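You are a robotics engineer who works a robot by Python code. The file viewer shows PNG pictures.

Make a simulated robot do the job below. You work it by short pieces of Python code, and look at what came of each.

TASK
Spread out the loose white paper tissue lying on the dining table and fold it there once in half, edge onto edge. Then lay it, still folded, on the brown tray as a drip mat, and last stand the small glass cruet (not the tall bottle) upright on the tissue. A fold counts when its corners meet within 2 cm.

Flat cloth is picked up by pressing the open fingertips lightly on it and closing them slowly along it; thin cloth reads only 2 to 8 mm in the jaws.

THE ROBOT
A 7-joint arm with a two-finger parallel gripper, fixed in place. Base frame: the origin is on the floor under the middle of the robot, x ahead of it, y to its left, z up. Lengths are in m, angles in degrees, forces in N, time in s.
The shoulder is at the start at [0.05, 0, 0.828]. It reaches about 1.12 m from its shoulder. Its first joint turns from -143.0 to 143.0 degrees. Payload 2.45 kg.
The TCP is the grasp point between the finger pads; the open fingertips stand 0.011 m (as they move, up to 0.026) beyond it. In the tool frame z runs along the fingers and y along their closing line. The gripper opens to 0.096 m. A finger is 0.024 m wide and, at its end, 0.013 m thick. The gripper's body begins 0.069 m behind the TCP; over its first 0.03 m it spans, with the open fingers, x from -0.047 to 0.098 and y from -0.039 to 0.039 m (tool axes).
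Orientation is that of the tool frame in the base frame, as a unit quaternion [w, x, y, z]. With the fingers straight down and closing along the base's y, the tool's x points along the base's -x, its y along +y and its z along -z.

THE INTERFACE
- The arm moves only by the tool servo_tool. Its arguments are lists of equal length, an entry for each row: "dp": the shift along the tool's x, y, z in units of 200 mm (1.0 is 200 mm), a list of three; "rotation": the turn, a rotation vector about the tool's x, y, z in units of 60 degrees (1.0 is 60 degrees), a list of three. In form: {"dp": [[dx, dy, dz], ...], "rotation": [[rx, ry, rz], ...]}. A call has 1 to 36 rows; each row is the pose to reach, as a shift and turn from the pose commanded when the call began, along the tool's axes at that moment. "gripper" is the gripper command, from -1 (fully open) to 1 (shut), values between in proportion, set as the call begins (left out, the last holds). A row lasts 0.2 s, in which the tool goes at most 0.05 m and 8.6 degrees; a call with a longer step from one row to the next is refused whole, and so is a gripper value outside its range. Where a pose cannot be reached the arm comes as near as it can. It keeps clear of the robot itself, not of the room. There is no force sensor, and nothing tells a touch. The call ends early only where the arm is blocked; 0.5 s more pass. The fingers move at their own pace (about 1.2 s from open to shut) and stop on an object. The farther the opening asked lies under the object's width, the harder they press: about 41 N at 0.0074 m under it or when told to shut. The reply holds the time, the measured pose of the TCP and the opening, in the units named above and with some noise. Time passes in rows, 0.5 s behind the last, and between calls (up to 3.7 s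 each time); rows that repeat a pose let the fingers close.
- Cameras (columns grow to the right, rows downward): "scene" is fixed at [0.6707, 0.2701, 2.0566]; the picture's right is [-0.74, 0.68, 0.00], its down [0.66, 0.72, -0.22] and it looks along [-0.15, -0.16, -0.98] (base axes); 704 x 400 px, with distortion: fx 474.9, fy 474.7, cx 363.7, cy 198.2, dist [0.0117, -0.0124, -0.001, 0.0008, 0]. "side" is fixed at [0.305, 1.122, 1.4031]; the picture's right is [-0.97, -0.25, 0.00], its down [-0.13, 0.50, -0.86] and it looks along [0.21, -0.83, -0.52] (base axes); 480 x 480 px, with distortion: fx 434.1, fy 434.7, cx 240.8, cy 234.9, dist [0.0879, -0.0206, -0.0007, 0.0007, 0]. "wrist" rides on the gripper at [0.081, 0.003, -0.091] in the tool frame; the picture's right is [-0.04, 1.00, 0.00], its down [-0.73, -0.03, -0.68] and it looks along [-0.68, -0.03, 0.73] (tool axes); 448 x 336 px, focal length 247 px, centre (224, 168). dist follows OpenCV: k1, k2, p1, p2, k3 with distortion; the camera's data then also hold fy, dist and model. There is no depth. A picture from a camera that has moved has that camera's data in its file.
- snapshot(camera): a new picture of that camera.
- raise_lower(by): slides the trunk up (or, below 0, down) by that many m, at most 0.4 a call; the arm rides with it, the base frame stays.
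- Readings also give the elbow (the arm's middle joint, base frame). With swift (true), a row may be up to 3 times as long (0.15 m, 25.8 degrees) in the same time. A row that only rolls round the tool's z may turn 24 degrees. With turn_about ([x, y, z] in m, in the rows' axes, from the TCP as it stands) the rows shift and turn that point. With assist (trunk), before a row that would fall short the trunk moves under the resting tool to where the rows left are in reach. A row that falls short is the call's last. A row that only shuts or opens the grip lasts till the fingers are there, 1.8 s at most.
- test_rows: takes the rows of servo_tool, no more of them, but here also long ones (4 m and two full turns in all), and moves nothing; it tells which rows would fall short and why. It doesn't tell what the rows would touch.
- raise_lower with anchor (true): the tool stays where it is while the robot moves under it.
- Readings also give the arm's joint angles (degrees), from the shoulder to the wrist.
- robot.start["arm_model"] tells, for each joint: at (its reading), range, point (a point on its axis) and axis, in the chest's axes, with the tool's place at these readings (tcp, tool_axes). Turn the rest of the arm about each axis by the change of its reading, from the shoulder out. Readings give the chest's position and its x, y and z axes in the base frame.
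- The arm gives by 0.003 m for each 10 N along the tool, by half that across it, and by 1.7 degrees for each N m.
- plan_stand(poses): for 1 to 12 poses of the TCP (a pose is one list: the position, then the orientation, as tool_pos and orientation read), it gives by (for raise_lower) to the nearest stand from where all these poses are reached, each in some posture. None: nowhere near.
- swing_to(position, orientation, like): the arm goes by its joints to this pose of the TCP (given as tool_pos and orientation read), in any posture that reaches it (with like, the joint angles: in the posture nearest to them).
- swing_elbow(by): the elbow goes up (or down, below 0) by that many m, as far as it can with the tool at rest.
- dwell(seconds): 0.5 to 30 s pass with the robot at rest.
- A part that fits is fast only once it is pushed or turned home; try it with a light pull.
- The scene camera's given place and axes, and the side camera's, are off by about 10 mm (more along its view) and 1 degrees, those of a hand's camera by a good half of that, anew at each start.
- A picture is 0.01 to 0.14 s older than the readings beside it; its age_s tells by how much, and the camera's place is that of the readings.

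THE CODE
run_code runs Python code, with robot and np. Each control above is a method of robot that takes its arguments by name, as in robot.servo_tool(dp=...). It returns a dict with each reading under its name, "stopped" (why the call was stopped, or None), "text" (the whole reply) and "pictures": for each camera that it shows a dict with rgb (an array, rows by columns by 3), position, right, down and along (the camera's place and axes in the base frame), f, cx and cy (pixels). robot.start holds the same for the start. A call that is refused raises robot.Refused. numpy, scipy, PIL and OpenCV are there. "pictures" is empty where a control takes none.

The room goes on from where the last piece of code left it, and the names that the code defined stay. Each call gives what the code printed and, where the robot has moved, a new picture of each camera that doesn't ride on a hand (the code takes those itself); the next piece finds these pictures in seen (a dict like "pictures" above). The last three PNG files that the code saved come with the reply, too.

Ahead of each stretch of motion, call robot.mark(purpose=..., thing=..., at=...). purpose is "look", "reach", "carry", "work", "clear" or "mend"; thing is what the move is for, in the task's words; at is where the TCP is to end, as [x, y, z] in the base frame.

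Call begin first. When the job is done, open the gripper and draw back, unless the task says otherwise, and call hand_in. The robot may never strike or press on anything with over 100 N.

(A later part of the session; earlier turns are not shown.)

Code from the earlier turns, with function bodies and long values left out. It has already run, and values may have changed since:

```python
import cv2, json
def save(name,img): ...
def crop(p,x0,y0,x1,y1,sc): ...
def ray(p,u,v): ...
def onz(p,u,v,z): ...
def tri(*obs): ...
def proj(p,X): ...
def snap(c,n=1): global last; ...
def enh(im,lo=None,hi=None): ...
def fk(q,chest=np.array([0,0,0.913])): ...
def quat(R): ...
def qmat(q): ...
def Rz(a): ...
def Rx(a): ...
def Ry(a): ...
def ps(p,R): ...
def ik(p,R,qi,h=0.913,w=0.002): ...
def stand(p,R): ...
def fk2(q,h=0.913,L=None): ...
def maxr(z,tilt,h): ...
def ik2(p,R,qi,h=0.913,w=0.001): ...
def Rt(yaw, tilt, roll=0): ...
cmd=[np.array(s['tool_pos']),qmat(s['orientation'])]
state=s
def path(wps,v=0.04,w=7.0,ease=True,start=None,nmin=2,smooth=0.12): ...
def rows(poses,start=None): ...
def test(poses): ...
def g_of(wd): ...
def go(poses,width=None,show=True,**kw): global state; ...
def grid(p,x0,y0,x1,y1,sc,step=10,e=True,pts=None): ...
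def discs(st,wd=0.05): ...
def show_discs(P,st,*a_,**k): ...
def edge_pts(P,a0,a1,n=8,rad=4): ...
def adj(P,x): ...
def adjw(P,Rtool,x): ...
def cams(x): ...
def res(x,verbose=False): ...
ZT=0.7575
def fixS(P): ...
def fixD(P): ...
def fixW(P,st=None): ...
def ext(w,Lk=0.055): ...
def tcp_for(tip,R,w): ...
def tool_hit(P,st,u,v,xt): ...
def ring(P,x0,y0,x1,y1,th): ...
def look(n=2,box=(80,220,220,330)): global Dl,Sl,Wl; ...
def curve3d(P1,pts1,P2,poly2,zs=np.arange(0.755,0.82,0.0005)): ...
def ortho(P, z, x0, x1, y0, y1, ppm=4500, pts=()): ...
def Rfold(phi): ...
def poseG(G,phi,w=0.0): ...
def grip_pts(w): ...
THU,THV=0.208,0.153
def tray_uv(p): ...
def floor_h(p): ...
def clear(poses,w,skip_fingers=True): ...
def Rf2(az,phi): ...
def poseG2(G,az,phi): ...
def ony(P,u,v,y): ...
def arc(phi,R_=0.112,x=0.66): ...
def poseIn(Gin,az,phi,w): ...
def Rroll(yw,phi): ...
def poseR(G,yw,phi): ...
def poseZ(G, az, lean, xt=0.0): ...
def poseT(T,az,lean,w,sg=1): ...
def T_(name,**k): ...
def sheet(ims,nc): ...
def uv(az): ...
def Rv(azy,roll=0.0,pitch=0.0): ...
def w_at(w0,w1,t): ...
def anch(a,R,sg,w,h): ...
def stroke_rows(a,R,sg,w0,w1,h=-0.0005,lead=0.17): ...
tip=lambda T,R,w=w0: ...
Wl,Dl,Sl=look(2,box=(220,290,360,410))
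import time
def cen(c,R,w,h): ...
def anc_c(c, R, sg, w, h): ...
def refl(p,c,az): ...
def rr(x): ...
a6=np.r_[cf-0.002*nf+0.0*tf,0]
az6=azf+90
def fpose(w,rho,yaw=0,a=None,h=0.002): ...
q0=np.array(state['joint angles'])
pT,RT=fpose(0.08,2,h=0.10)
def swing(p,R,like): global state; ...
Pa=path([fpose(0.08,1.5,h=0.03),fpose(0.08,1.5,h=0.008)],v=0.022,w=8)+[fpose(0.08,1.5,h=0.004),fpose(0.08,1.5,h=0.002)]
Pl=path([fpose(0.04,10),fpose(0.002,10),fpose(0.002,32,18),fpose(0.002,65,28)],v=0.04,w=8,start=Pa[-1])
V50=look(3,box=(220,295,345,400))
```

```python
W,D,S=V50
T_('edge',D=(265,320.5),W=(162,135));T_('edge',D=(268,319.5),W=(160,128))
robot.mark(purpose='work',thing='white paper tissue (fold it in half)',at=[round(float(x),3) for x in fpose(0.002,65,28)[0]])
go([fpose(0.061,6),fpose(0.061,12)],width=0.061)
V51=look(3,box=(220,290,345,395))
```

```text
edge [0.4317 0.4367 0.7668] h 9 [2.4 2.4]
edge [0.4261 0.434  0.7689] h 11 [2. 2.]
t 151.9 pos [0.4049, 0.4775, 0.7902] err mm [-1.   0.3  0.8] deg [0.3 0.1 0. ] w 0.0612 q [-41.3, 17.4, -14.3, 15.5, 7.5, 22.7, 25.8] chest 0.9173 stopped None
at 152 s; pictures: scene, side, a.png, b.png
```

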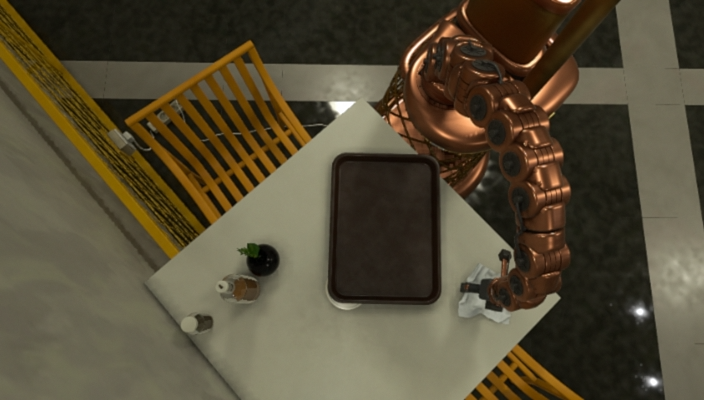

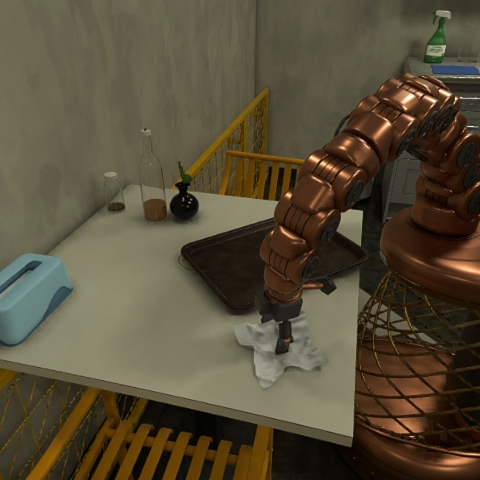

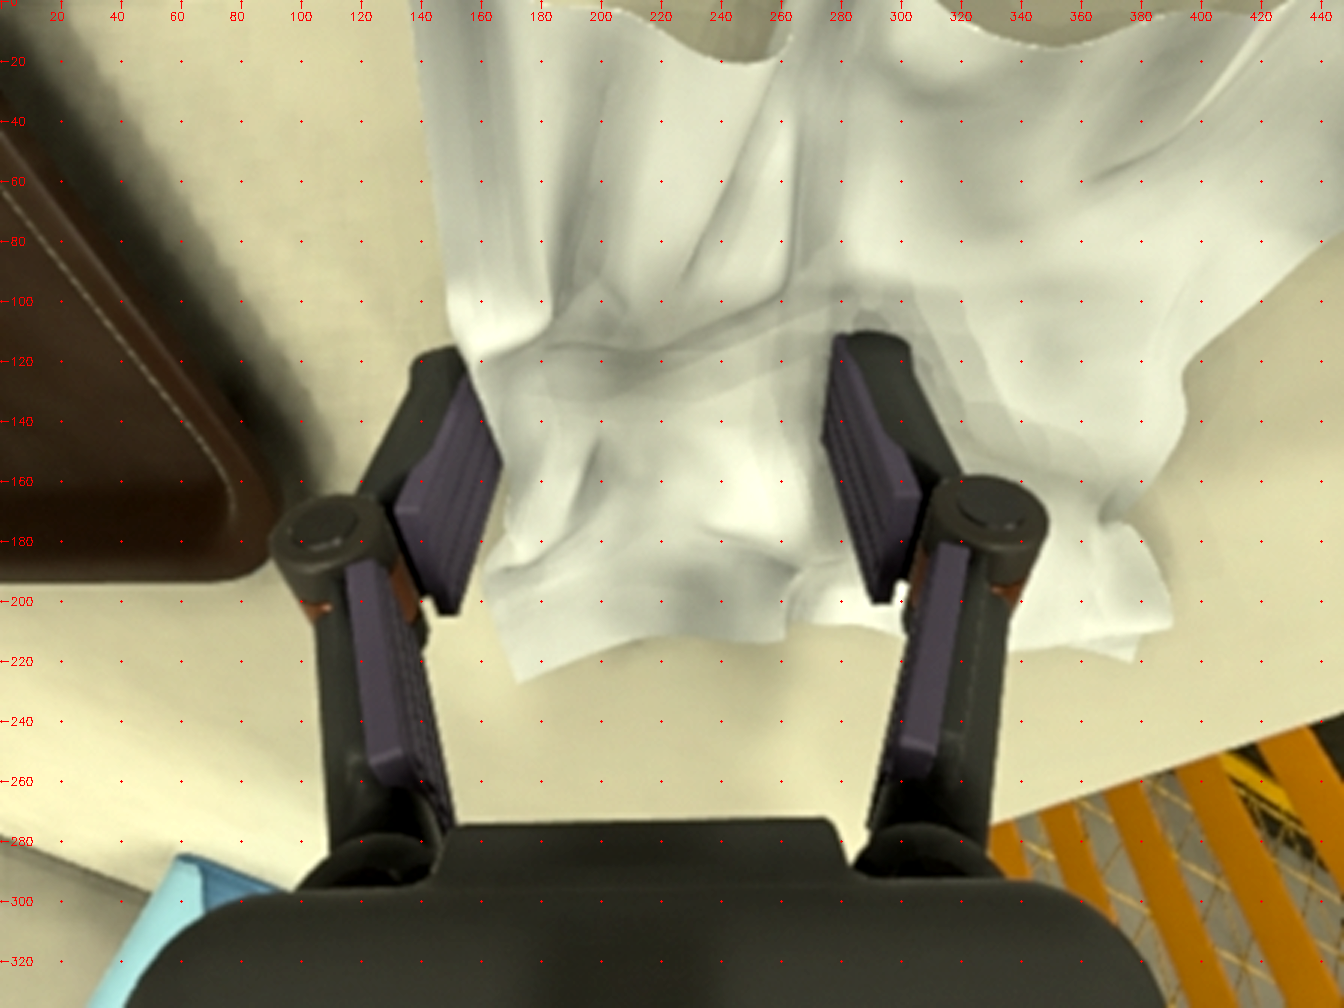

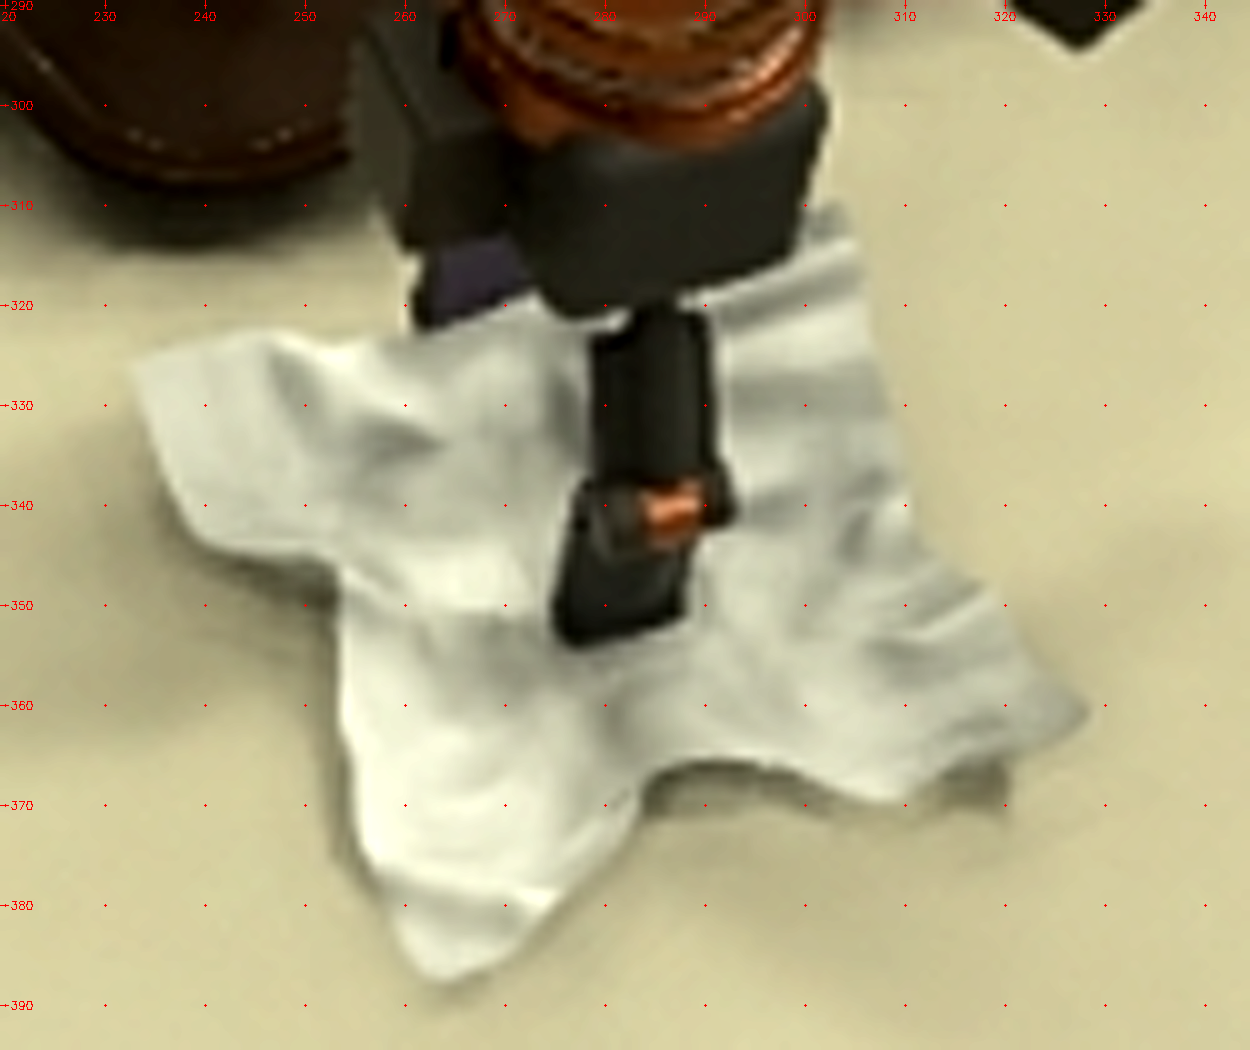

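```python
go([fpose(0.047,15,h=0.0015)],width=0.047)
V52=look(3,box=(220,290,345,395))
```

```text
t 153.0 pos [0.4015, 0.4844, 0.7909] err mm [ 0.7 -0.  -0.3] deg [0.3 0.1 0. ] w 0.0456 q [-40.8, 18.0, -15.9, 14.2, 5.7, 24.3, 29.3] chest 0.9173 stopped None
at 153 s; pictures: scene, side, a.png, b.png
```

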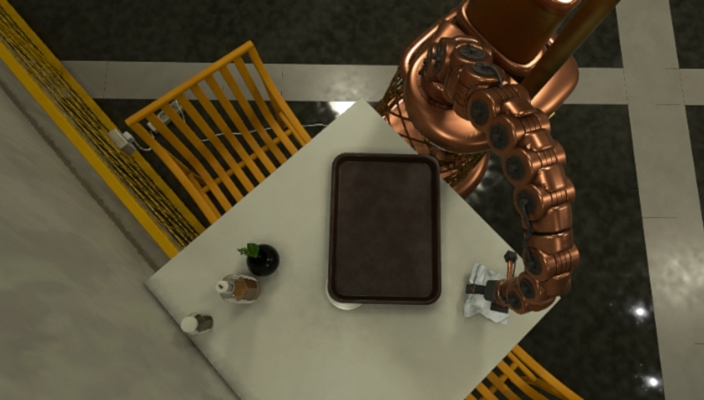

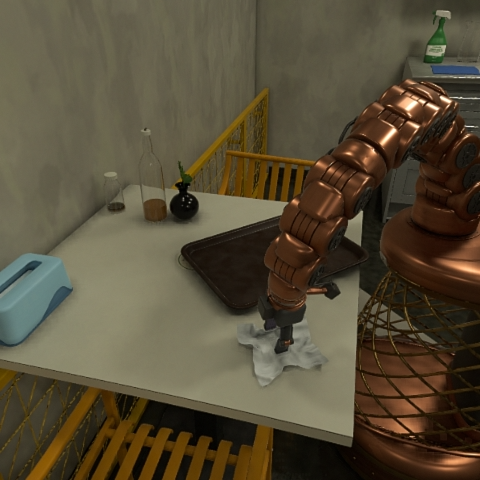

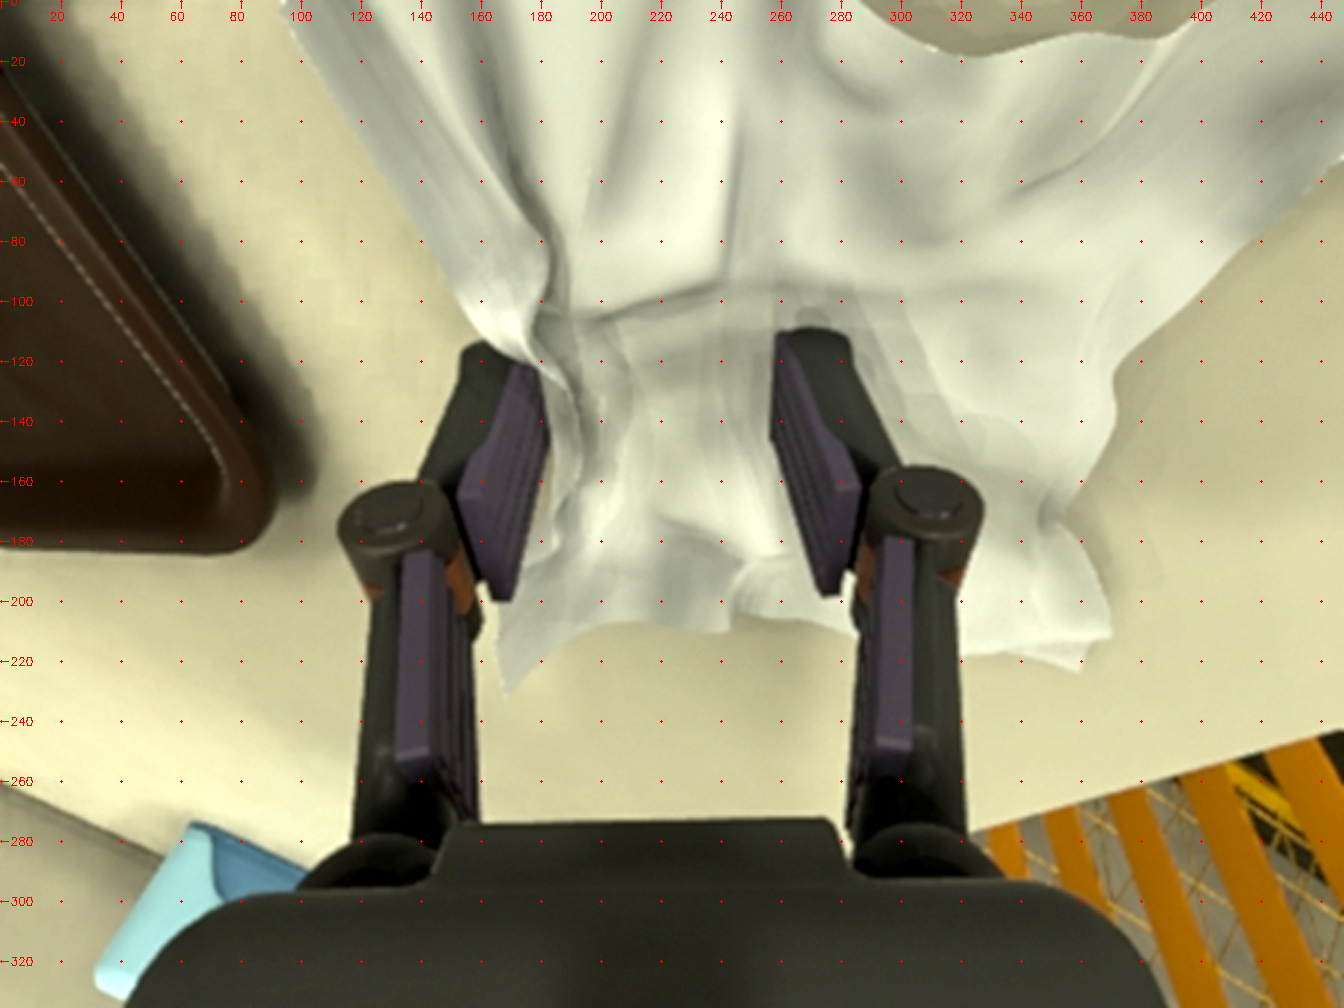

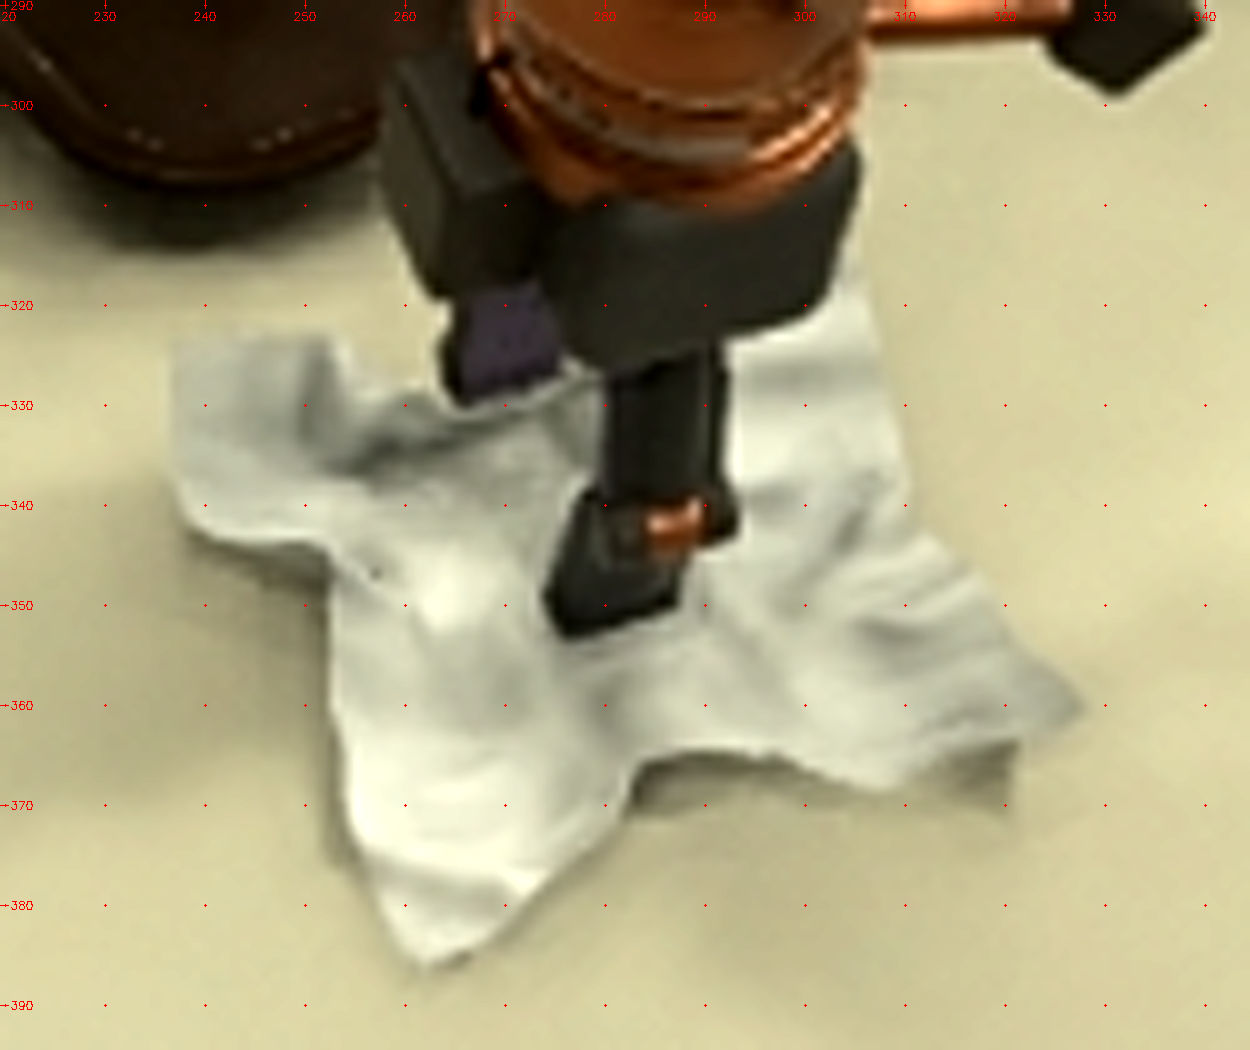

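```python
from scipy.optimize import minimize as _mini
class Sheet:
    # 2D elasto-plastic strip, clamped at node 0 (fingertips); units cm; B=1 per unit width
    def __init__(s,L=11.5,n=23,Lg=3.5,ky=0.4,mu=0.4,k0=None):
        s.n=n;s.ds=L/n;s.w=1/Lg**3;s.ky=ky;s.mu=mu
        s.k0=np.zeros(n) if k0 is None else np.array(k0,float)
        s.N=np.zeros(n);s.pin=None;s.free=False
    def xy(s,th,g): return g[0]+np.cumsum(np.cos(th))*s.ds,g[1]+np.cumsum(np.sin(th))*s.ds
    def init(s,g,th): s.th=np.array(th,float);s.x,s.z=s.xy(s.th,g)
    def step(s,g,lean):
        # n axis to CD is +x; the sheet leaves the tips along tool z: angle -(90+lean)
        t0=-np.radians(90+lean);kp=60.;eps=0.004
        for it in range(3):
            Nn=s.N.copy()
            def f(th):
                d=np.diff(np.r_[t0,th])/s.ds-s.k0
                m=np.clip(d,-s.ky,s.ky);Eb=(m*d-0.5*m*m)*s.ds+0.01*d*d*s.ds;mm=m+0.02*d
                if s.free: Eb[0]=0;mm[0]=0
                x,z=s.xy(th,g);pen=np.minimum(z,0);dx=x-s.x;r=np.sqrt(dx*dx+eps*eps)
                E=Eb.sum()+s.w*s.ds*z.sum()+0.5*kp*(pen*pen).sum()+(s.mu*Nn*r).sum()
                gx=s.mu*Nn*dx/r;gz=s.w*s.ds+kp*pen
                if s.pin is not None:
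                    i,xp=s.pin;E+=0.5*kp*((x[i]-xp)**2+z[i]**2);gx[i]+=kp*(x[i]-xp);gz[i]+=kp*z[i]
                cx=np.cumsum(gx[::-1])[::-1];cz=np.cumsum(gz[::-1])[::-1]
                s.F=(cx[0],cz[0])
                return E,mm-np.r_[mm[1:],0]+s.ds*(-np.sin(th)*cx+np.cos(th)*cz)
            r=_mini(f,s.th,jac=True,method='BFGS',options=dict(gtol=1e-5,maxiter=300));s.th=r.x;f(r.x)
            x,z=s.xy(s.th,g);s.N=0.4*s.N+0.6*(-kp*np.minimum(z,0))
        d=np.diff(np.r_[t0,s.th])/s.ds-s.k0
        dd=d-np.clip(d,-s.ky,s.ky)
        if s.free: dd[0]=0
        s.k0+=dd;s.x,s.z=x,z;s.g=g
def mk(Lg=3.5,mu=0.4,curl=0.45,ky=0.4):
    n=23;k0=np.zeros(n);k0[:5]=curl
    s=Sheet(Lg=Lg,mu=mu,k0=k0,ky=ky);th=np.zeros(n);th[:3]=np.radians([-70,-45,-20]);s.init((-4.2,1.0),th);s.step((-4.2,1.0),0);return s
def run(s,wps,ds=0.4):
    cur=np.array([-4.2,1.0,0]);tr=[]
    for w_ in wps:
        w_=np.array(w_,float);m=int(max(np.linalg.norm((w_-cur)[:2])/ds,abs(w_[2]-cur[2])/6))+1
        for k in range(1,m+1):
            c=cur+(w_-cur)*k/m;s.step(c[:2],c[2])
        cur=w_;tr.append((c.copy(),s.x.copy(),s.z.copy(),s.F,s.k0.copy()))
    return tr
t0_=time.time()
for curl in (0,0.45):
  for Lg in (3.0,4.0):
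    s=mk(Lg=Lg,curl=curl);x0=s.x[-1]
    tr=run(s,[(-2.5,4,10),(0,6,45),(2.5,6.3,80),(5,5.5,88),(6,4,80),(6,2.5,72),(6,1.5,66)])
    print(curl,Lg,round(x0,1),[(round(t[1][-1]-t[0][0],1),round(t[1][-1]-x0,1)) for t in tr],'set',round(np.degrees(s.k0.sum()*s.ds)),time.time()-t0_)
```

```text
0 3.0 6.8 [(np.float64(9.4), np.float64(0.1)), (np.float64(7.0), np.float64(0.2)), (np.float64(4.5), np.float64(0.2)), (np.float64(2.0), np.float64(0.2)), (np.float64(1.0), np.float64(0.2)), (np.float64(0.7), np.float64(-0.1)), (np.float64(0.4), np.float64(-0.4))] set 166 2.9200170040130615
0 4.0 6.8 [(np.float64(9.6), np.float64(0.3)), (np.float64(7.2), np.float64(0.4)), (np.float64(4.7), np.float64(0.4)), (np.float64(2.2), np.float64(0.4)), (np.float64(1.3), np.float64(0.5)), (np.float64(1.1), np.float64(0.3)), (np.float64(0.7), np.float64(-0.1))] set 152 5.924752235412598
0.45 3.0 6.8 [(np.float64(9.4), np.float64(0.0)), (np.float64(6.9), np.float64(0.1)), (np.float64(4.4), np.float64(0.1)), (np.float64(2.0), np.float64(0.2)), (np.float64(1.0), np.float64(0.2)), (np.float64(1.0), np.float64(0.2)), (np.float64(0.9), np.float64(0.1))] set 119 8.601537942886353
0.45 4.0 6.8 [(np.float64(9.6), np.float64(0.2)), (np.float64(7.4), np.float64(0.5)), (np.float64(5.1), np.float64(0.7)), (np.float64(5.0), np.float64(3.2)), (np.float64(7.1), np.float64(6.2)), (np.float64(8.1), np.float64(7.3)), (np.float64(8.2), np.float64(7.3))] set 145 11.954960107803345
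at 153 s; pictures: none, as the robot has not moved
```

```python
paths={
'P1':[(-2.5,4,20),(0,7,70),(2,7.5,95),(4.5,6.5,100),(6,5,95),(6,3.5,85),(6,1.5,66)],
'P2':[(-2.5,4,20),(0,7.5,70),(2.5,8.5,90),(5,7.5,92),(6.3,5.5,92),(6.3,3.5,85),(6,1.5,66)],
'P3':[(-2.5,4,20),(0,6,60),(2,6,90),(4,5.0,92),(5.5,4.2,90),(6,3.2,82),(6,1.5,66)],
'P4':[(-2.5,4,20),(0,7.5,60),(2.5,8.5,75),(5,7.5,78),(6.3,5.5,78),(6.3,3.5,75),(6,1.5,66)],
'P5':[(-2.5,4,20),(0,7.5,80),(2.5,8.5,110),(5,7.5,112),(6.3,5.5,105),(6.3,3.5,88),(6,1.5,66)]}
t0_=time.time();TR={}
for nm,wp in paths.items():
  for curl,Lg in ((0.45,3.5),(0.25,4.0),(0.45,4.0)):
    s=mk(Lg=Lg,curl=curl);x0=s.x[-1]
    tr=run(s,wp,0.5);TR[nm,curl,Lg]=tr
    print(nm,curl,Lg,'slide',[float(round(t[1][-1]-x0,1)) for t in tr],'final off',round(tr[-1][1][-1]-tr[-1][0][0]-2,1),'set',round(np.degrees(s.k0.sum()*s.ds)),round(time.time()-t0_))
im=np.full((900,1300,3),255,np.uint8)
for j,nm in enumerate(paths):
  for i,k in enumerate(((0.45,3.5),(0.25,4.0),(0.45,4.0))):
    for t in TR[(nm,)+k]:
        P_=np.c_[np.r_[t[0][0],t[1]],np.r_[t[0][1],t[2]]];Q=np.c_[100+i*430+P_[:,0]*18,170+j*178-P_[:,1]*18].astype(np.int32)
        cv2.polylines(im,[Q],False,(0,0,200),1)
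save('a.png',im)
```

```text
P1 0.45 3.5 slide [0.0, -0.5, -0.5, -0.4, -0.4, -0.4, -0.7] final off -1.8 set 127 3
P1 0.25 4.0 slide [0.1, -0.5, -0.6, -0.5, -0.5, -0.5, -1.2] final off -2.3 set 136 6
P1 0.45 4.0 slide [0.1, -0.4, -0.4, 0.5, 2.2, 2.2, 1.9] final off 0.7 set 126 9
P2 0.45 3.5 slide [0.0, -0.8, -0.8, 0.6, 2.0, 2.0, 1.8] final off 0.7 set 139 11
P2 0.25 4.0 slide [0.1, -0.9, -0.9, -0.8, -0.7, -0.7, -1.6] final off -2.7 set 134 14
P2 0.45 4.0 slide [0.1, -0.7, -0.7, 0.8, 4.1, 6.1, 6.1] final off 5.0 set 149 17
P3 0.45 3.5 slide [0.0, 0.0, 0.1, 0.1, 0.4, 0.4, 0.4] final off -0.8 set 119 20
P3 0.25 4.0 slide [0.1, 0.1, 0.1, 0.2, 0.2, 0.2, -0.1] final off -1.2 set 137 22
P3 0.45 4.0 slide [0.1, 0.1, 0.1, 2.2, 2.2, 2.2, 2.0] final off 0.8 set 120 25
P4 0.45 3.5 slide [0.0, -0.5, -0.5, 1.7, 4.8, 6.5, 6.5] final off 5.4 set 160 28
P4 0.25 4.0 slide [0.1, -0.5, -0.5, 1.5, 4.5, 4.7, 4.1] final off 3.0 set 152 31
P4 0.45 4.0 slide [0.1, -0.3, -0.3, 2.2, 5.3, 7.3, 7.8] final off 6.6 set 147 35
P5 0.45 3.5 slide [0.0, -1.2, -1.2, -1.2, -1.0, -1.0, -1.6] final off -2.8 set 131 37
P5 0.25 4.0 slide [0.1, -1.3, -1.3, -1.3, -1.3, -1.3, -2.2] final off -3.3 set 143 40
P5 0.45 4.0 slide [0.1, -1.1, -1.1, -1.1, -1.1, -1.1, -1.7] final off -2.8 set 121 44
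at 153 s; pictures: a.png
```

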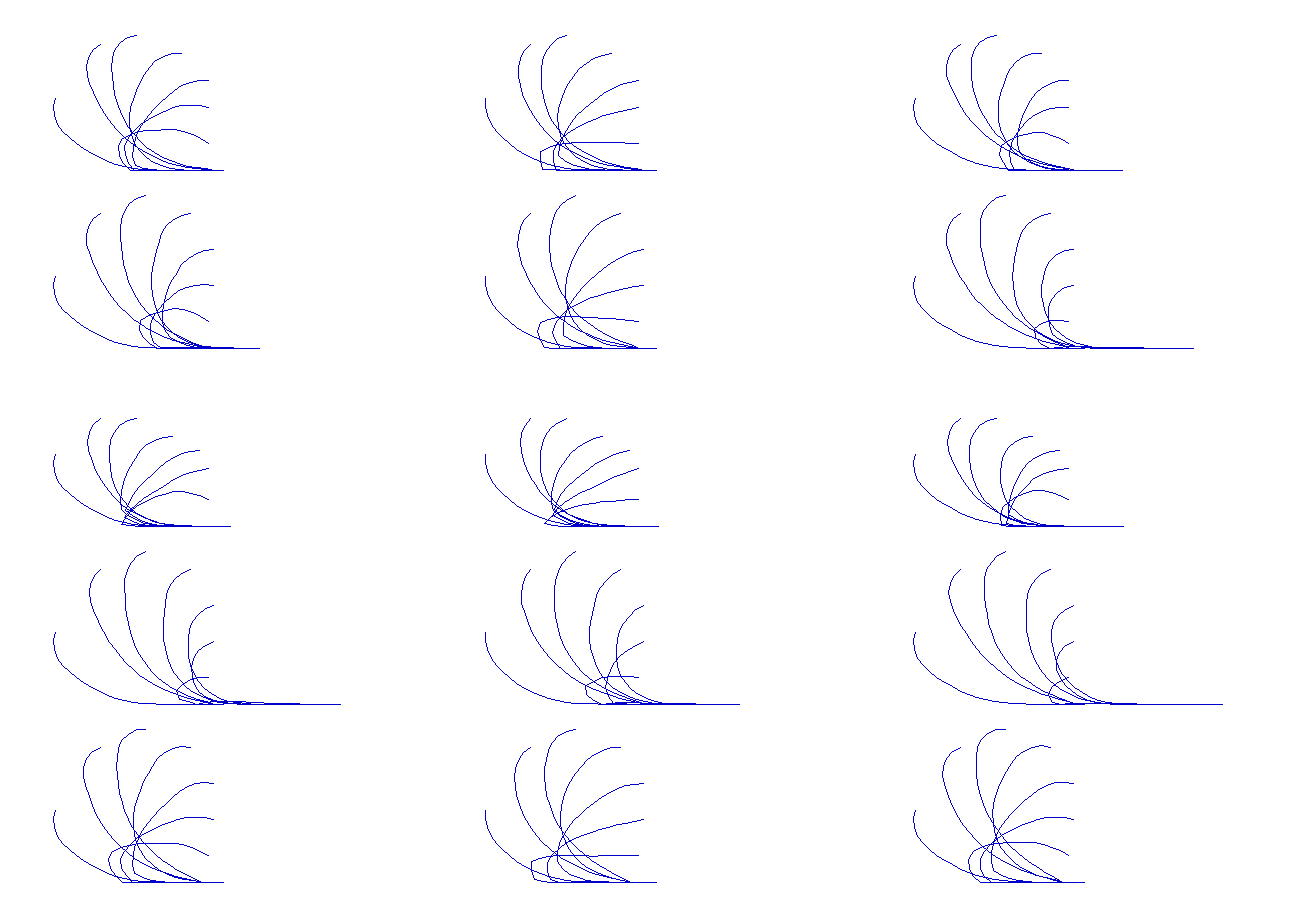

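```python
def mk2(Lg,curl,neck,mu=0.4):
    s=mk(Lg=Lg,curl=curl,mu=mu);ky=np.full(s.n,0.4);ky[:4]=0.4*np.linspace(neck,1,5)[:4];s.ky=ky;return s
paths={
'Q1':[(-2.5,4,25),(0,5.8,70),(2,5.6,92),(3.6,4.7,96),(4.6,3.6,92),(4.9,2.6,82),(4.8,1.5,66)],
'Q2':[(-2.5,4,25),(-0.5,5,70),(1,4.6,90),(2.5,3.8,92),(3.8,3.0,88),(4.6,2.3,80),(4.8,1.5,66)],
'Q3':[(-2.5,4,25),(-0.5,5,55),(1,4.6,66),(2.5,3.8,68),(3.8,3.0,68),(4.6,2.3,68),(4.8,1.5,66)],
'Q4':[(-2.5,4,25),(0,6.5,70),(2.5,6.3,92),(4.6,5.2,96),(5.6,3.8,92),(5.6,2.6,82),(5.4,1.5,66)]}
t0_=time.time();TR={}
cases=((3.5,0.3,0.5),(4.0,0.3,0.5),(3.5,0.3,0.2),(4.0,0.3,0.2))
for nm,wp in paths.items():
  for cs in cases:
    s=mk2(*cs);x0=s.x[-1]
    tr=run(s,wp,0.5);TR[nm,cs]=tr
    print(nm,cs,'slide',[float(round(t[1][-1]-x0,1)) for t in tr],'final off',round(tr[-1][1][-1]-tr[-1][0][0]-2,1),'set',round(np.degrees(s.k0[5:].sum()*s.ds)),round(time.time()-t0_))
im=np.full((720,1400,3),255,np.uint8)
for j,nm in enumerate(paths):
  for i,k in enumerate(cases):
    for t in TR[nm,k]:
        P_=np.c_[np.r_[t[0][0],t[1]],np.r_[t[0][1],t[2]]];Q=np.c_[80+i*345+P_[:,0]*20,170+j*178-P_[:,1]*20].astype(np.int32)
        cv2.polylines(im,[Q],False,(0,0,200),1)
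save('a.png',im)
```

```text
Q1 (3.5, 0.3, 0.5) slide [0.0, 0.0, 0.1, 0.1, 0.1, 0.1, 0.1] final off 0.2 set 97 2
Q1 (4.0, 0.3, 0.5) slide [0.1, 0.1, 0.1, 0.1, 0.2, 0.2, 0.1] final off 0.3 set 94 5
Q1 (3.5, 0.3, 0.2) slide [0.2, 0.2, 0.2, 0.3, 0.3, 0.3, 0.3] final off 0.4 set 91 7
Q1 (4.0, 0.3, 0.2) slide [0.2, 0.3, 0.8, 3.0, 3.5, 3.5, 3.4] final off 3.5 set 113 10
Q2 (3.5, 0.3, 0.5) slide [0.0, 0.0, 0.1, 0.1, 0.1, 0.5, 0.6] final off 0.7 set 106 12
Q2 (4.0, 0.3, 0.5) slide [0.1, 0.1, 0.1, 0.4, 1.2, 1.6, 1.6] final off 1.7 set 103 15
Q2 (3.5, 0.3, 0.2) slide [0.2, 0.2, 0.3, 0.3, 0.3, 0.4, 0.5] final off 0.6 set 97 18
Q2 (4.0, 0.3, 0.2) slide [0.2, 0.3, 1.2, 4.6, 6.8, 8.1, 8.8] final off 8.9 set 0 20
Q3 (3.5, 0.3, 0.5) slide [0.0, 0.1, 1.0, 1.5, 1.5, 1.6, 1.6] final off 1.7 set 105 22
Q3 (4.0, 0.3, 0.5) slide [0.1, 0.2, 1.4, 3.5, 4.7, 4.7, 4.7] final off 4.8 set 72 25
Q3 (3.5, 0.3, 0.2) slide [0.2, 0.3, 1.5, 3.7, 5.7, 7.7, 8.7] final off 8.8 set 5 28
Q3 (4.0, 0.3, 0.2) slide [0.2, 0.6, 1.9, 4.6, 6.8, 8.1, 8.8] final off 8.9 set 0 30
Q4 (3.5, 0.3, 0.5) slide [0.0, 0.0, 0.0, 0.1, 0.1, 0.1, -0.1] final off -0.6 set 110 33
Q4 (4.0, 0.3, 0.5) slide [0.1, 0.1, 0.1, 1.6, 1.6, 1.6, 1.2] final off 0.7 set 105 37
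Q4 (3.5, 0.3, 0.2) slide [0.2, 0.2, 0.5, 2.8, 2.8, 2.8, 2.7] final off 2.1 set 115 40
Q4 (4.0, 0.3, 0.2) slide [0.2, 0.3, 1.2, 4.1, 7.6, 8.9, 9.4] final off 8.9 set 0 43
at 153 s; pictures: a.png
```

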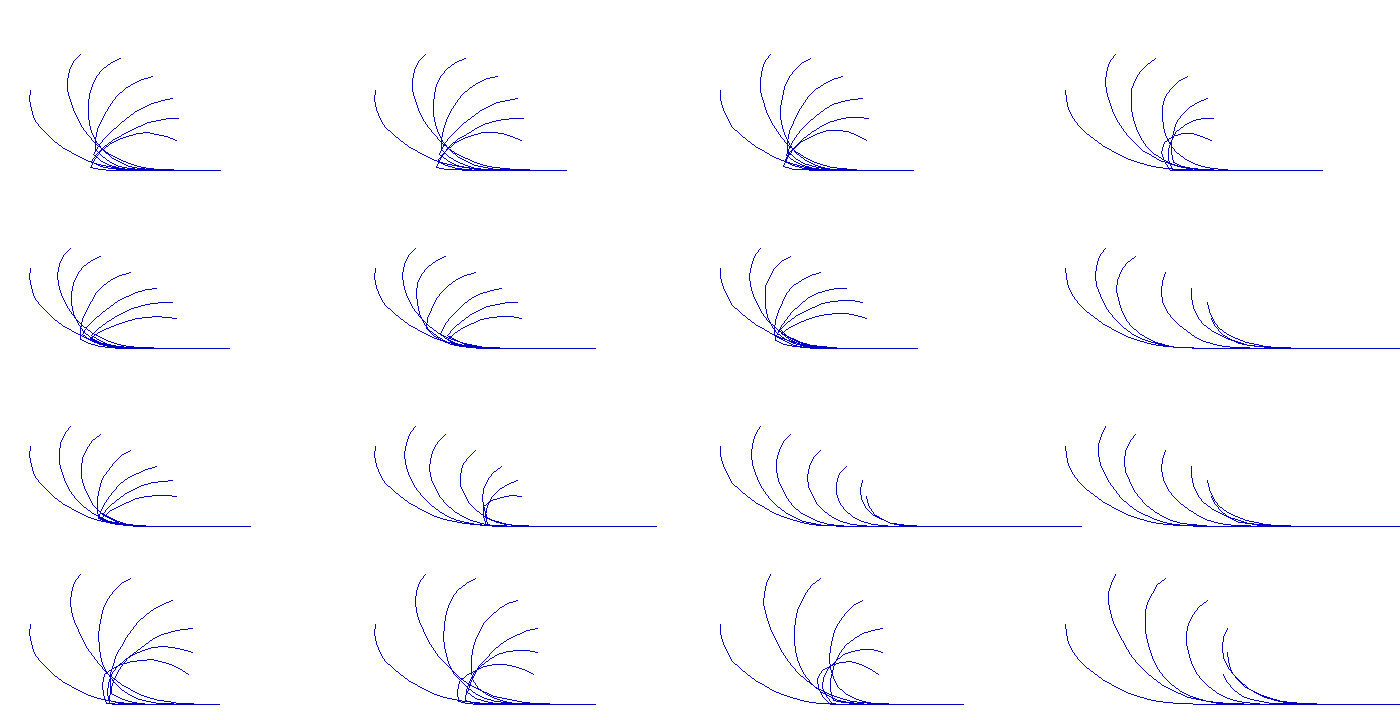

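```python
def floor2(p):
    f=floor_h(p);off=(p[:,0]<0.242)|(p[:,1]>0.654)|(p[:,1]<-0.154)
    u,v=tray_uv(p);intray=(np.abs(u)<THU+0.004)&(np.abs(v)<THV+0.004)
    return np.where(off&~intray,0.0,f)
def dense_pts(w):
    G_=grip_pts(w);ex=[]
    for z in np.arange(-0.125,-0.0689,0.004):
        for x in (-0.036,0,0.036):
            for y in (-0.039,0.039):ex.append((x,y,z))
    e=ext(w)
    for f in np.linspace(0,1,9):
        for sg in (-1,1):
            for x in (-0.012,0.012): ex.append((x,sg*((w/2+0.021)*(1-f)+0.03*f),(e-0.05)*(1-f)-0.075*f))
    return np.vstack([G_,ex])
def clear2(poses,w):
    G_=dense_pts(w);out=[]
    for p,R in poses:
        Q=G_@R.T+p;d=Q[:,2]-floor2(Q);out.append(int(round(d.min()*1000)))
    return out
def gpose(F,azn,n,h,lean,w=0.002,t=0.0):
    # middle of the fingertips at n (to CD), height h; hand's top leans to CD by 'lean'
    R=Rv(azn,-lean);T=np.array([F[0],F[1],ZT+h])+uv(azn)*n+uv(azn-90)*t
    return (T-R[:,2]*ext(w),R)
Q1=[(-2.5,4,25),(0,5.8,70),(2,5.6,92),(3.6,4.7,96),(4.6,3.6,92),(4.9,2.6,82),(4.8,1.5,66)]
qn=np.array(state['joint angles'])
for F in [(0.37,0.50),(0.355,0.47)]:
  for azn in (160,175,190,205):
    st=gpose(F,azn,-0.042,0.01,-25)
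    Pp=[gpose(F,azn,0,0.004,0),st]+path([gpose(F,azn,n/100,h/100,l) for n,h,l in Q1],v=0.015,w=8,start=st)
    q=qn.copy();res_=[];Qs=[]
    for p,R in Pp:
        q,e,ea=ik2(p,R,q,0.917);res_.append((e,ea));Qs.append(q)
    res_=np.array(res_);Qs=np.array(Qs)
    print(F,azn,'err',(res_[:,0].max()*1000).round(1),res_[:,1].max().round(1),'start',res_[1].round(3),'clear',min(clear2(Pp[3:],0.002)),Qs[1].round(0),Qs[-7].round(0))
```

```text
(0.37, 0.5) 160 err 0.0 0.0 start [0. 0.] clear -5 [-36.  20.  -5.  13.  28.  27. -34.] [-61.  28. -24.  12. -60.  39.  49.]
(0.37, 0.5) 175 err 0.0 0.0 start [0. 0.] clear -3 [-38.  23.  -4.   9.  22.  31. -42.] [-58.  24. -33.  18. -52.  32.  59.]
(0.37, 0.5) 190 err 0.0 0.0 start [0. 0.] clear -4 [-42.  25.  -3.   4.  17.  36. -50.] [-68.  21. -35.  25. -54.  25.  76.]
(0.37, 0.5) 205 err 3.3 0.7 start [0.003 0.682] clear -5 [-49.  27.  -1.   1.  12.  39. -62.] [-76.  21. -36.  31. 113. -20. -78.]
(0.355, 0.47) 160 err 0.0 0.0 start [0. 0.] clear -3 [-39.  18.  -2.  16.  25.  25. -38.] [-60.  26. -28.  14. -52.  38.  54.]
(0.355, 0.47) 175 err 0.0 0.0 start [0. 0.] clear 3 [-40.  20.  -3.  13.  21.  29. -46.] [-62.  23. -34.  20. -44.  31.  63.]
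(0.355, 0.47) 190 err 0.0 0.0 start [0. 0.] clear 3 [-44.  22.  -1.   9.  15.  32. -55.] [-74.  21. -34.  27. -50.  23.  80.]
(0.355, 0.47) 205 err 0.0 0.0 start [0. 0.] clear -4 [-46.  24.  -2.   6.  12.  35. -64.] [-83.  22. -36.  33. 116. -19. -73.]
at 153 s; pictures: none, as the robot has not moved
```

```python
aN=np.array([0.337,0.482,0]);yN=180-az6
wps=[fpose(0.068,9,4,h=0.0008),fpose(0.068,4,yN*0.5,a=(a6+aN)/2+[0,0.002,0],h=0.001),fpose(0.068,3,yN,a=aN,h=0.001)]
Pp=[fpose(0.068,13,0,h=0.0008)]+path(wps,v=0.008,w=6,start=fpose(0.068,13,0,h=0.0008))
print(len(Pp),test(Pp),clear(Pp,0.068,False))
robot.mark(purpose='work',thing='white paper tissue (turn it on the table for the fold)',at=[round(float(x),3) for x in Pp[-1][0]])
go(Pp,width=0.068)
V53=look(3,box=(250,285,375,390))
save('c.png',grid(Sl,440,225,560,335,9))
```

```text
13 every row is in reach [(2, (-0.012, 0.047, 0.019)), (2, (-0.012, 0.047, 0.019)), (2, (-0.012, 0.047, 0.019)), (2, (-0.012, 0.047, 0.019)), (2, (-0.012, 0.047, 0.019)), (2, (-0.012, 0.047, 0.019)), (3, (-0.012, 0.047, 0.019)), (3, (-0.012, 0.047, 0.019)), (3, (-0.012, 0.047, 0.019)), (3, (-0.012, 0.047, 0.019)), (3, (-0.012, 0.047, 0.019)), (3, (-0.012, 0.047, 0.019)), (3, (-0.012, 0.047, 0.019))]
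t 155.9 pos [0.3698, 0.4818, 0.7816] err mm [-0.1 -0.2  0.3] deg [ 0.1  0.  -0.2] w 0.0679 q [-51.6, 15.4, -6.0, 20.3, 7.4, 16.9, -34.1] chest 0.9173 stopped None
at 156 s; pictures: scene, side, a.png, b.png, c.png
```

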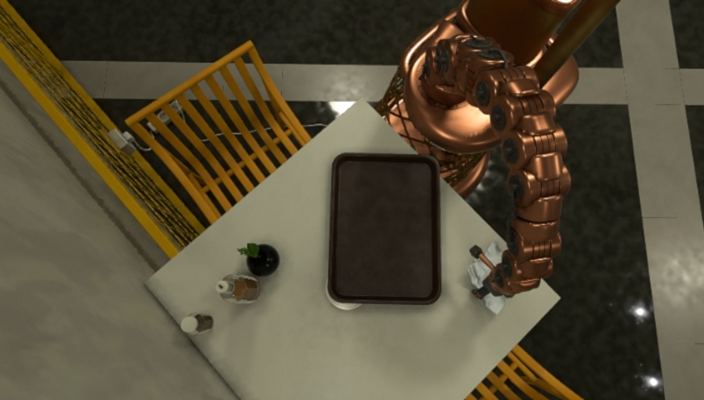

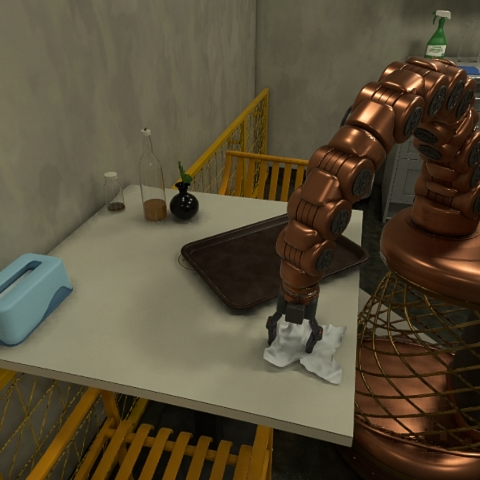

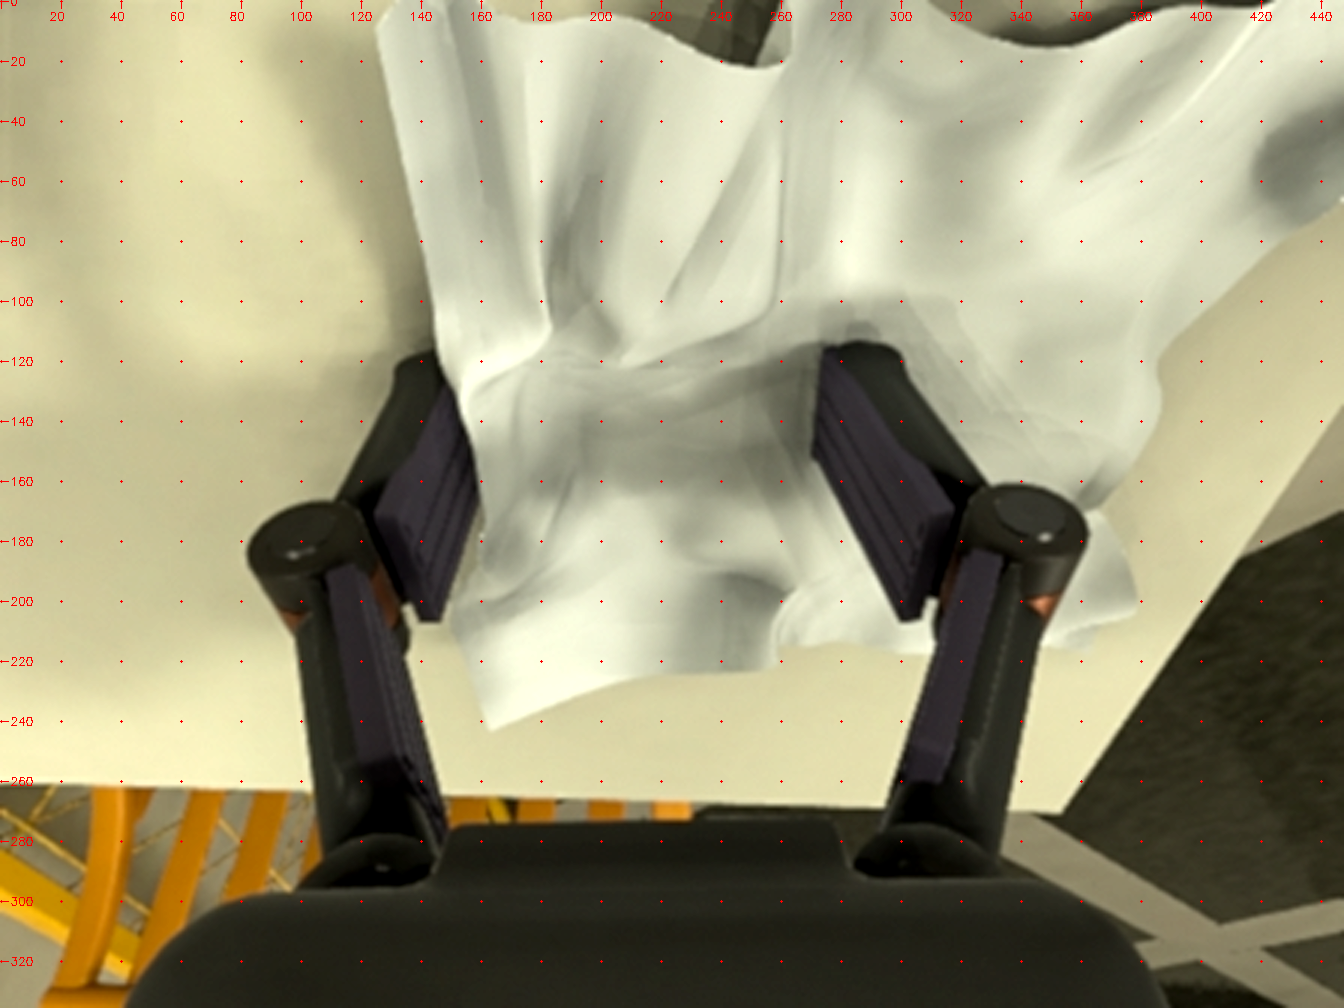

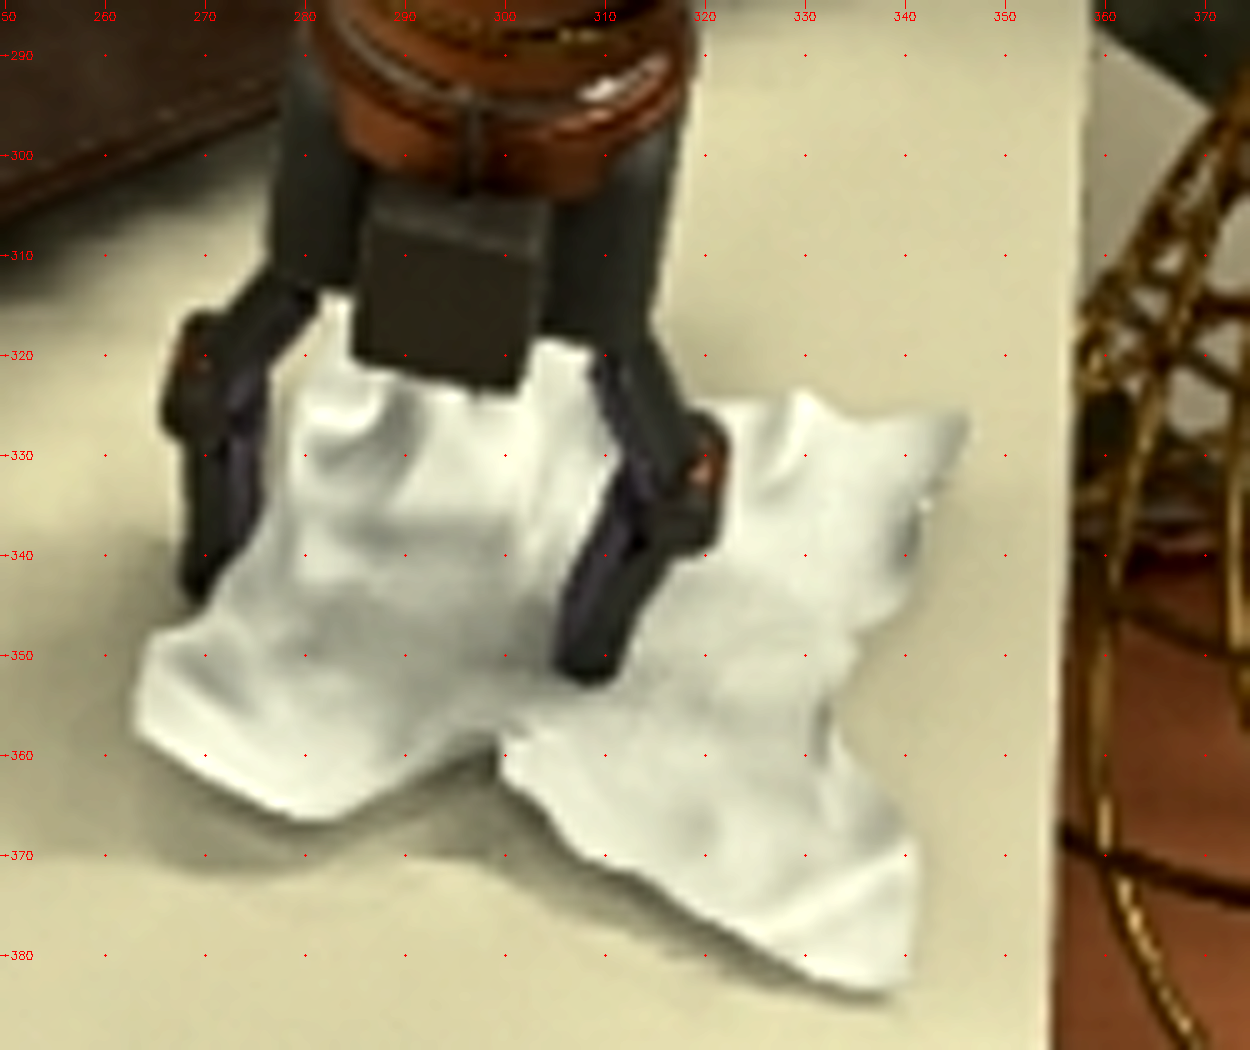

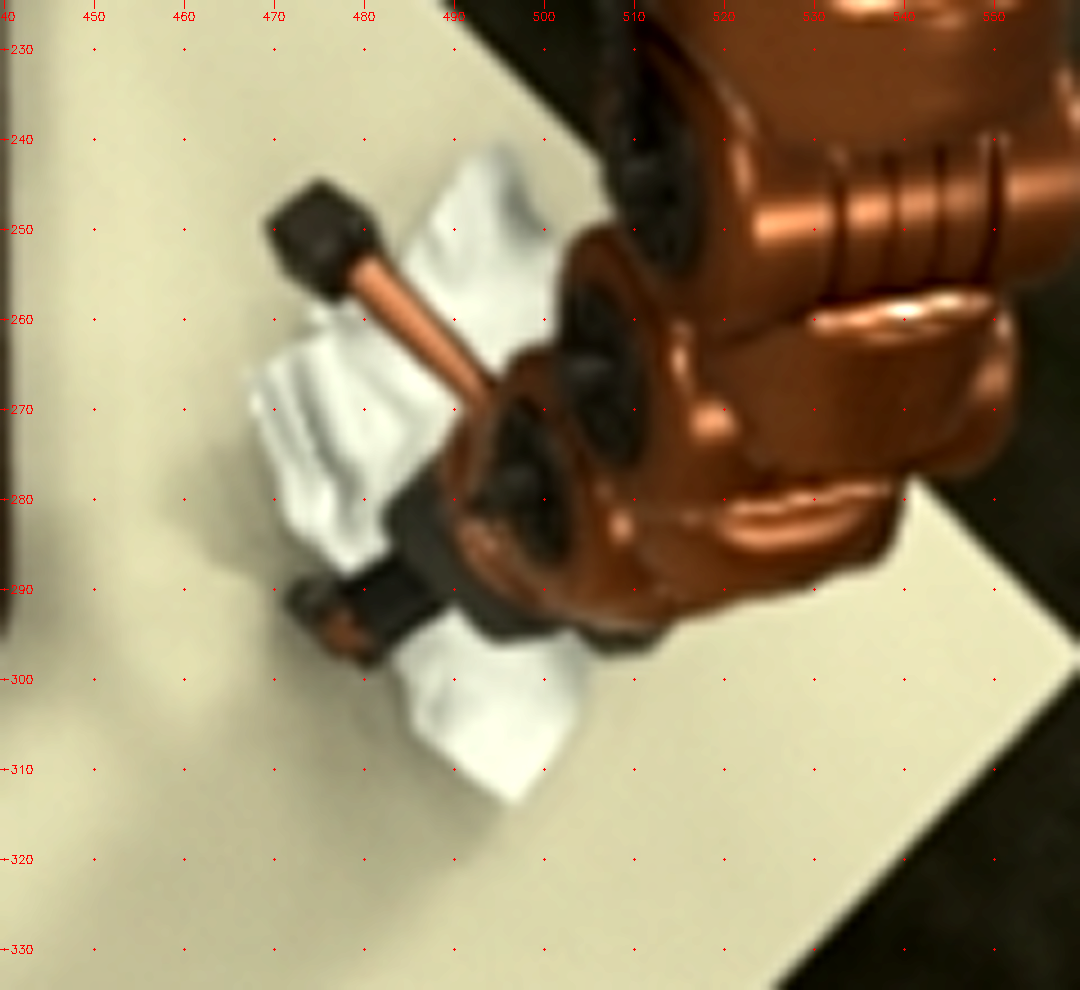

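```python
W,D,S=V53
for u,v in [(126,10),(135,60),(140,85),(143,105),(147,120),(153,135),(158,155)]:
    print((u,v),[onz(W,u,v,ZT+h).round(3).tolist() for h in (0.015,0.025,0.035,0.045)])
for u,v in [(467,266),(469,274),(472,283),(478,288)]: print('S',[onz(S,u,v,ZT+h).round(3).tolist() for h in (0.02,0.04)])
B=T_('B',D=(263,357),W=(163,243),S=(497,314))
Cc=T_('C',D=(339,383),W=(363,215))
Dd=T_('D',D=(346.5,326),S=(495,240))
T_('A',W=(126,10),S=(467,266))
T_('CDmid',D=(334.5,350),W=(385,120))
print('table edge',onz(D,356,350,ZT),onz(W,354,270,ZT),onz(W,448,170,ZT))
```

```text
(126, 10) [[0.403, 0.421, 0.772], [0.399, 0.42, 0.782], [0.395, 0.418, 0.792], [0.391, 0.416, 0.802]]
(135, 60) [[0.405, 0.439, 0.772], [0.401, 0.436, 0.782], [0.397, 0.432, 0.792], [0.392, 0.429, 0.802]]
(140, 85) [[0.406, 0.45, 0.772], [0.402, 0.446, 0.782], [0.397, 0.441, 0.792], [0.393, 0.437, 0.802]]
(143, 105) [[0.407, 0.46, 0.772], [0.403, 0.454, 0.782], [0.398, 0.449, 0.792], [0.394, 0.444, 0.802]]
(147, 120) [[0.407, 0.468, 0.772], [0.403, 0.462, 0.782], [0.398, 0.456, 0.792], [0.394, 0.449, 0.802]]
(153, 135) [[0.406, 0.477, 0.772], [0.402, 0.47, 0.782], [0.398, 0.463, 0.792], [0.393, 0.456, 0.802]]
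(158, 155) [[0.407, 0.491, 0.772], [0.402, 0.483, 0.782], [0.398, 0.474, 0.792], [0.394, 0.466, 0.802]]
S [[0.378, 0.414, 0.777], [0.382, 0.412, 0.797]]
S [[0.389, 0.432, 0.777], [0.393, 0.43, 0.797]]
S [[0.4, 0.455, 0.777], [0.404, 0.452, 0.797]]
S [[0.398, 0.475, 0.777], [0.402, 0.472, 0.797]]
B [0.4124 0.5549 0.7894] h 32 [0.8 0.8 0.9]
C [0.2714 0.555  0.7632] h 6 [1. 1.]
D [0.2683 0.4163 0.7748] h 17 [1.1 1.1]
A [0.386  0.4118 0.8158] h 58 [1.9 1.9]
CDmid [0.2855 0.4756 0.7616] h 4 [0.2 0.2]
table edge [0.245  0.4604 0.7575] [0.2434 0.655  0.7575] [0.2301 0.5147 0.7575]
at 156 s; pictures: none, as the robot has not moved
```

```python
wq=0.068
f2=lambda x,y,rho,h,w=wq:anch([x,y],Rv(180,rho),-1,w,h)
Pp=path([f2(0.409,0.481,3,0.008),f2(0.407,0.468,18,0.009),f2(0.3945,0.465,28,0.0085)],v=0.008,w=7)
print(len(Pp),test(Pp),clear(Pp,wq,False)[-1])
robot.mark(purpose='reach',thing='white paper tissue (its edge)',at=[round(float(x),3) for x in Pp[-1][0]])
go(Pp)
V54=look(3,box=(250,285,375,390))
```

```text
7 every row is in reach (4, (-0.012, -0.047, 0.019))
t 158.1 pos [0.3754, 0.4652, 0.8001] err mm [ 1.3  0.2 -0. ] deg [ 0.1 -0.1  0.1] w 0.0676 q [-52.0, 19.7, 5.6, 13.3, 13.2, 29.3, -49.7] chest 0.9173 stopped None
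at 158 s; pictures: scene, side, a.png, b.png
```

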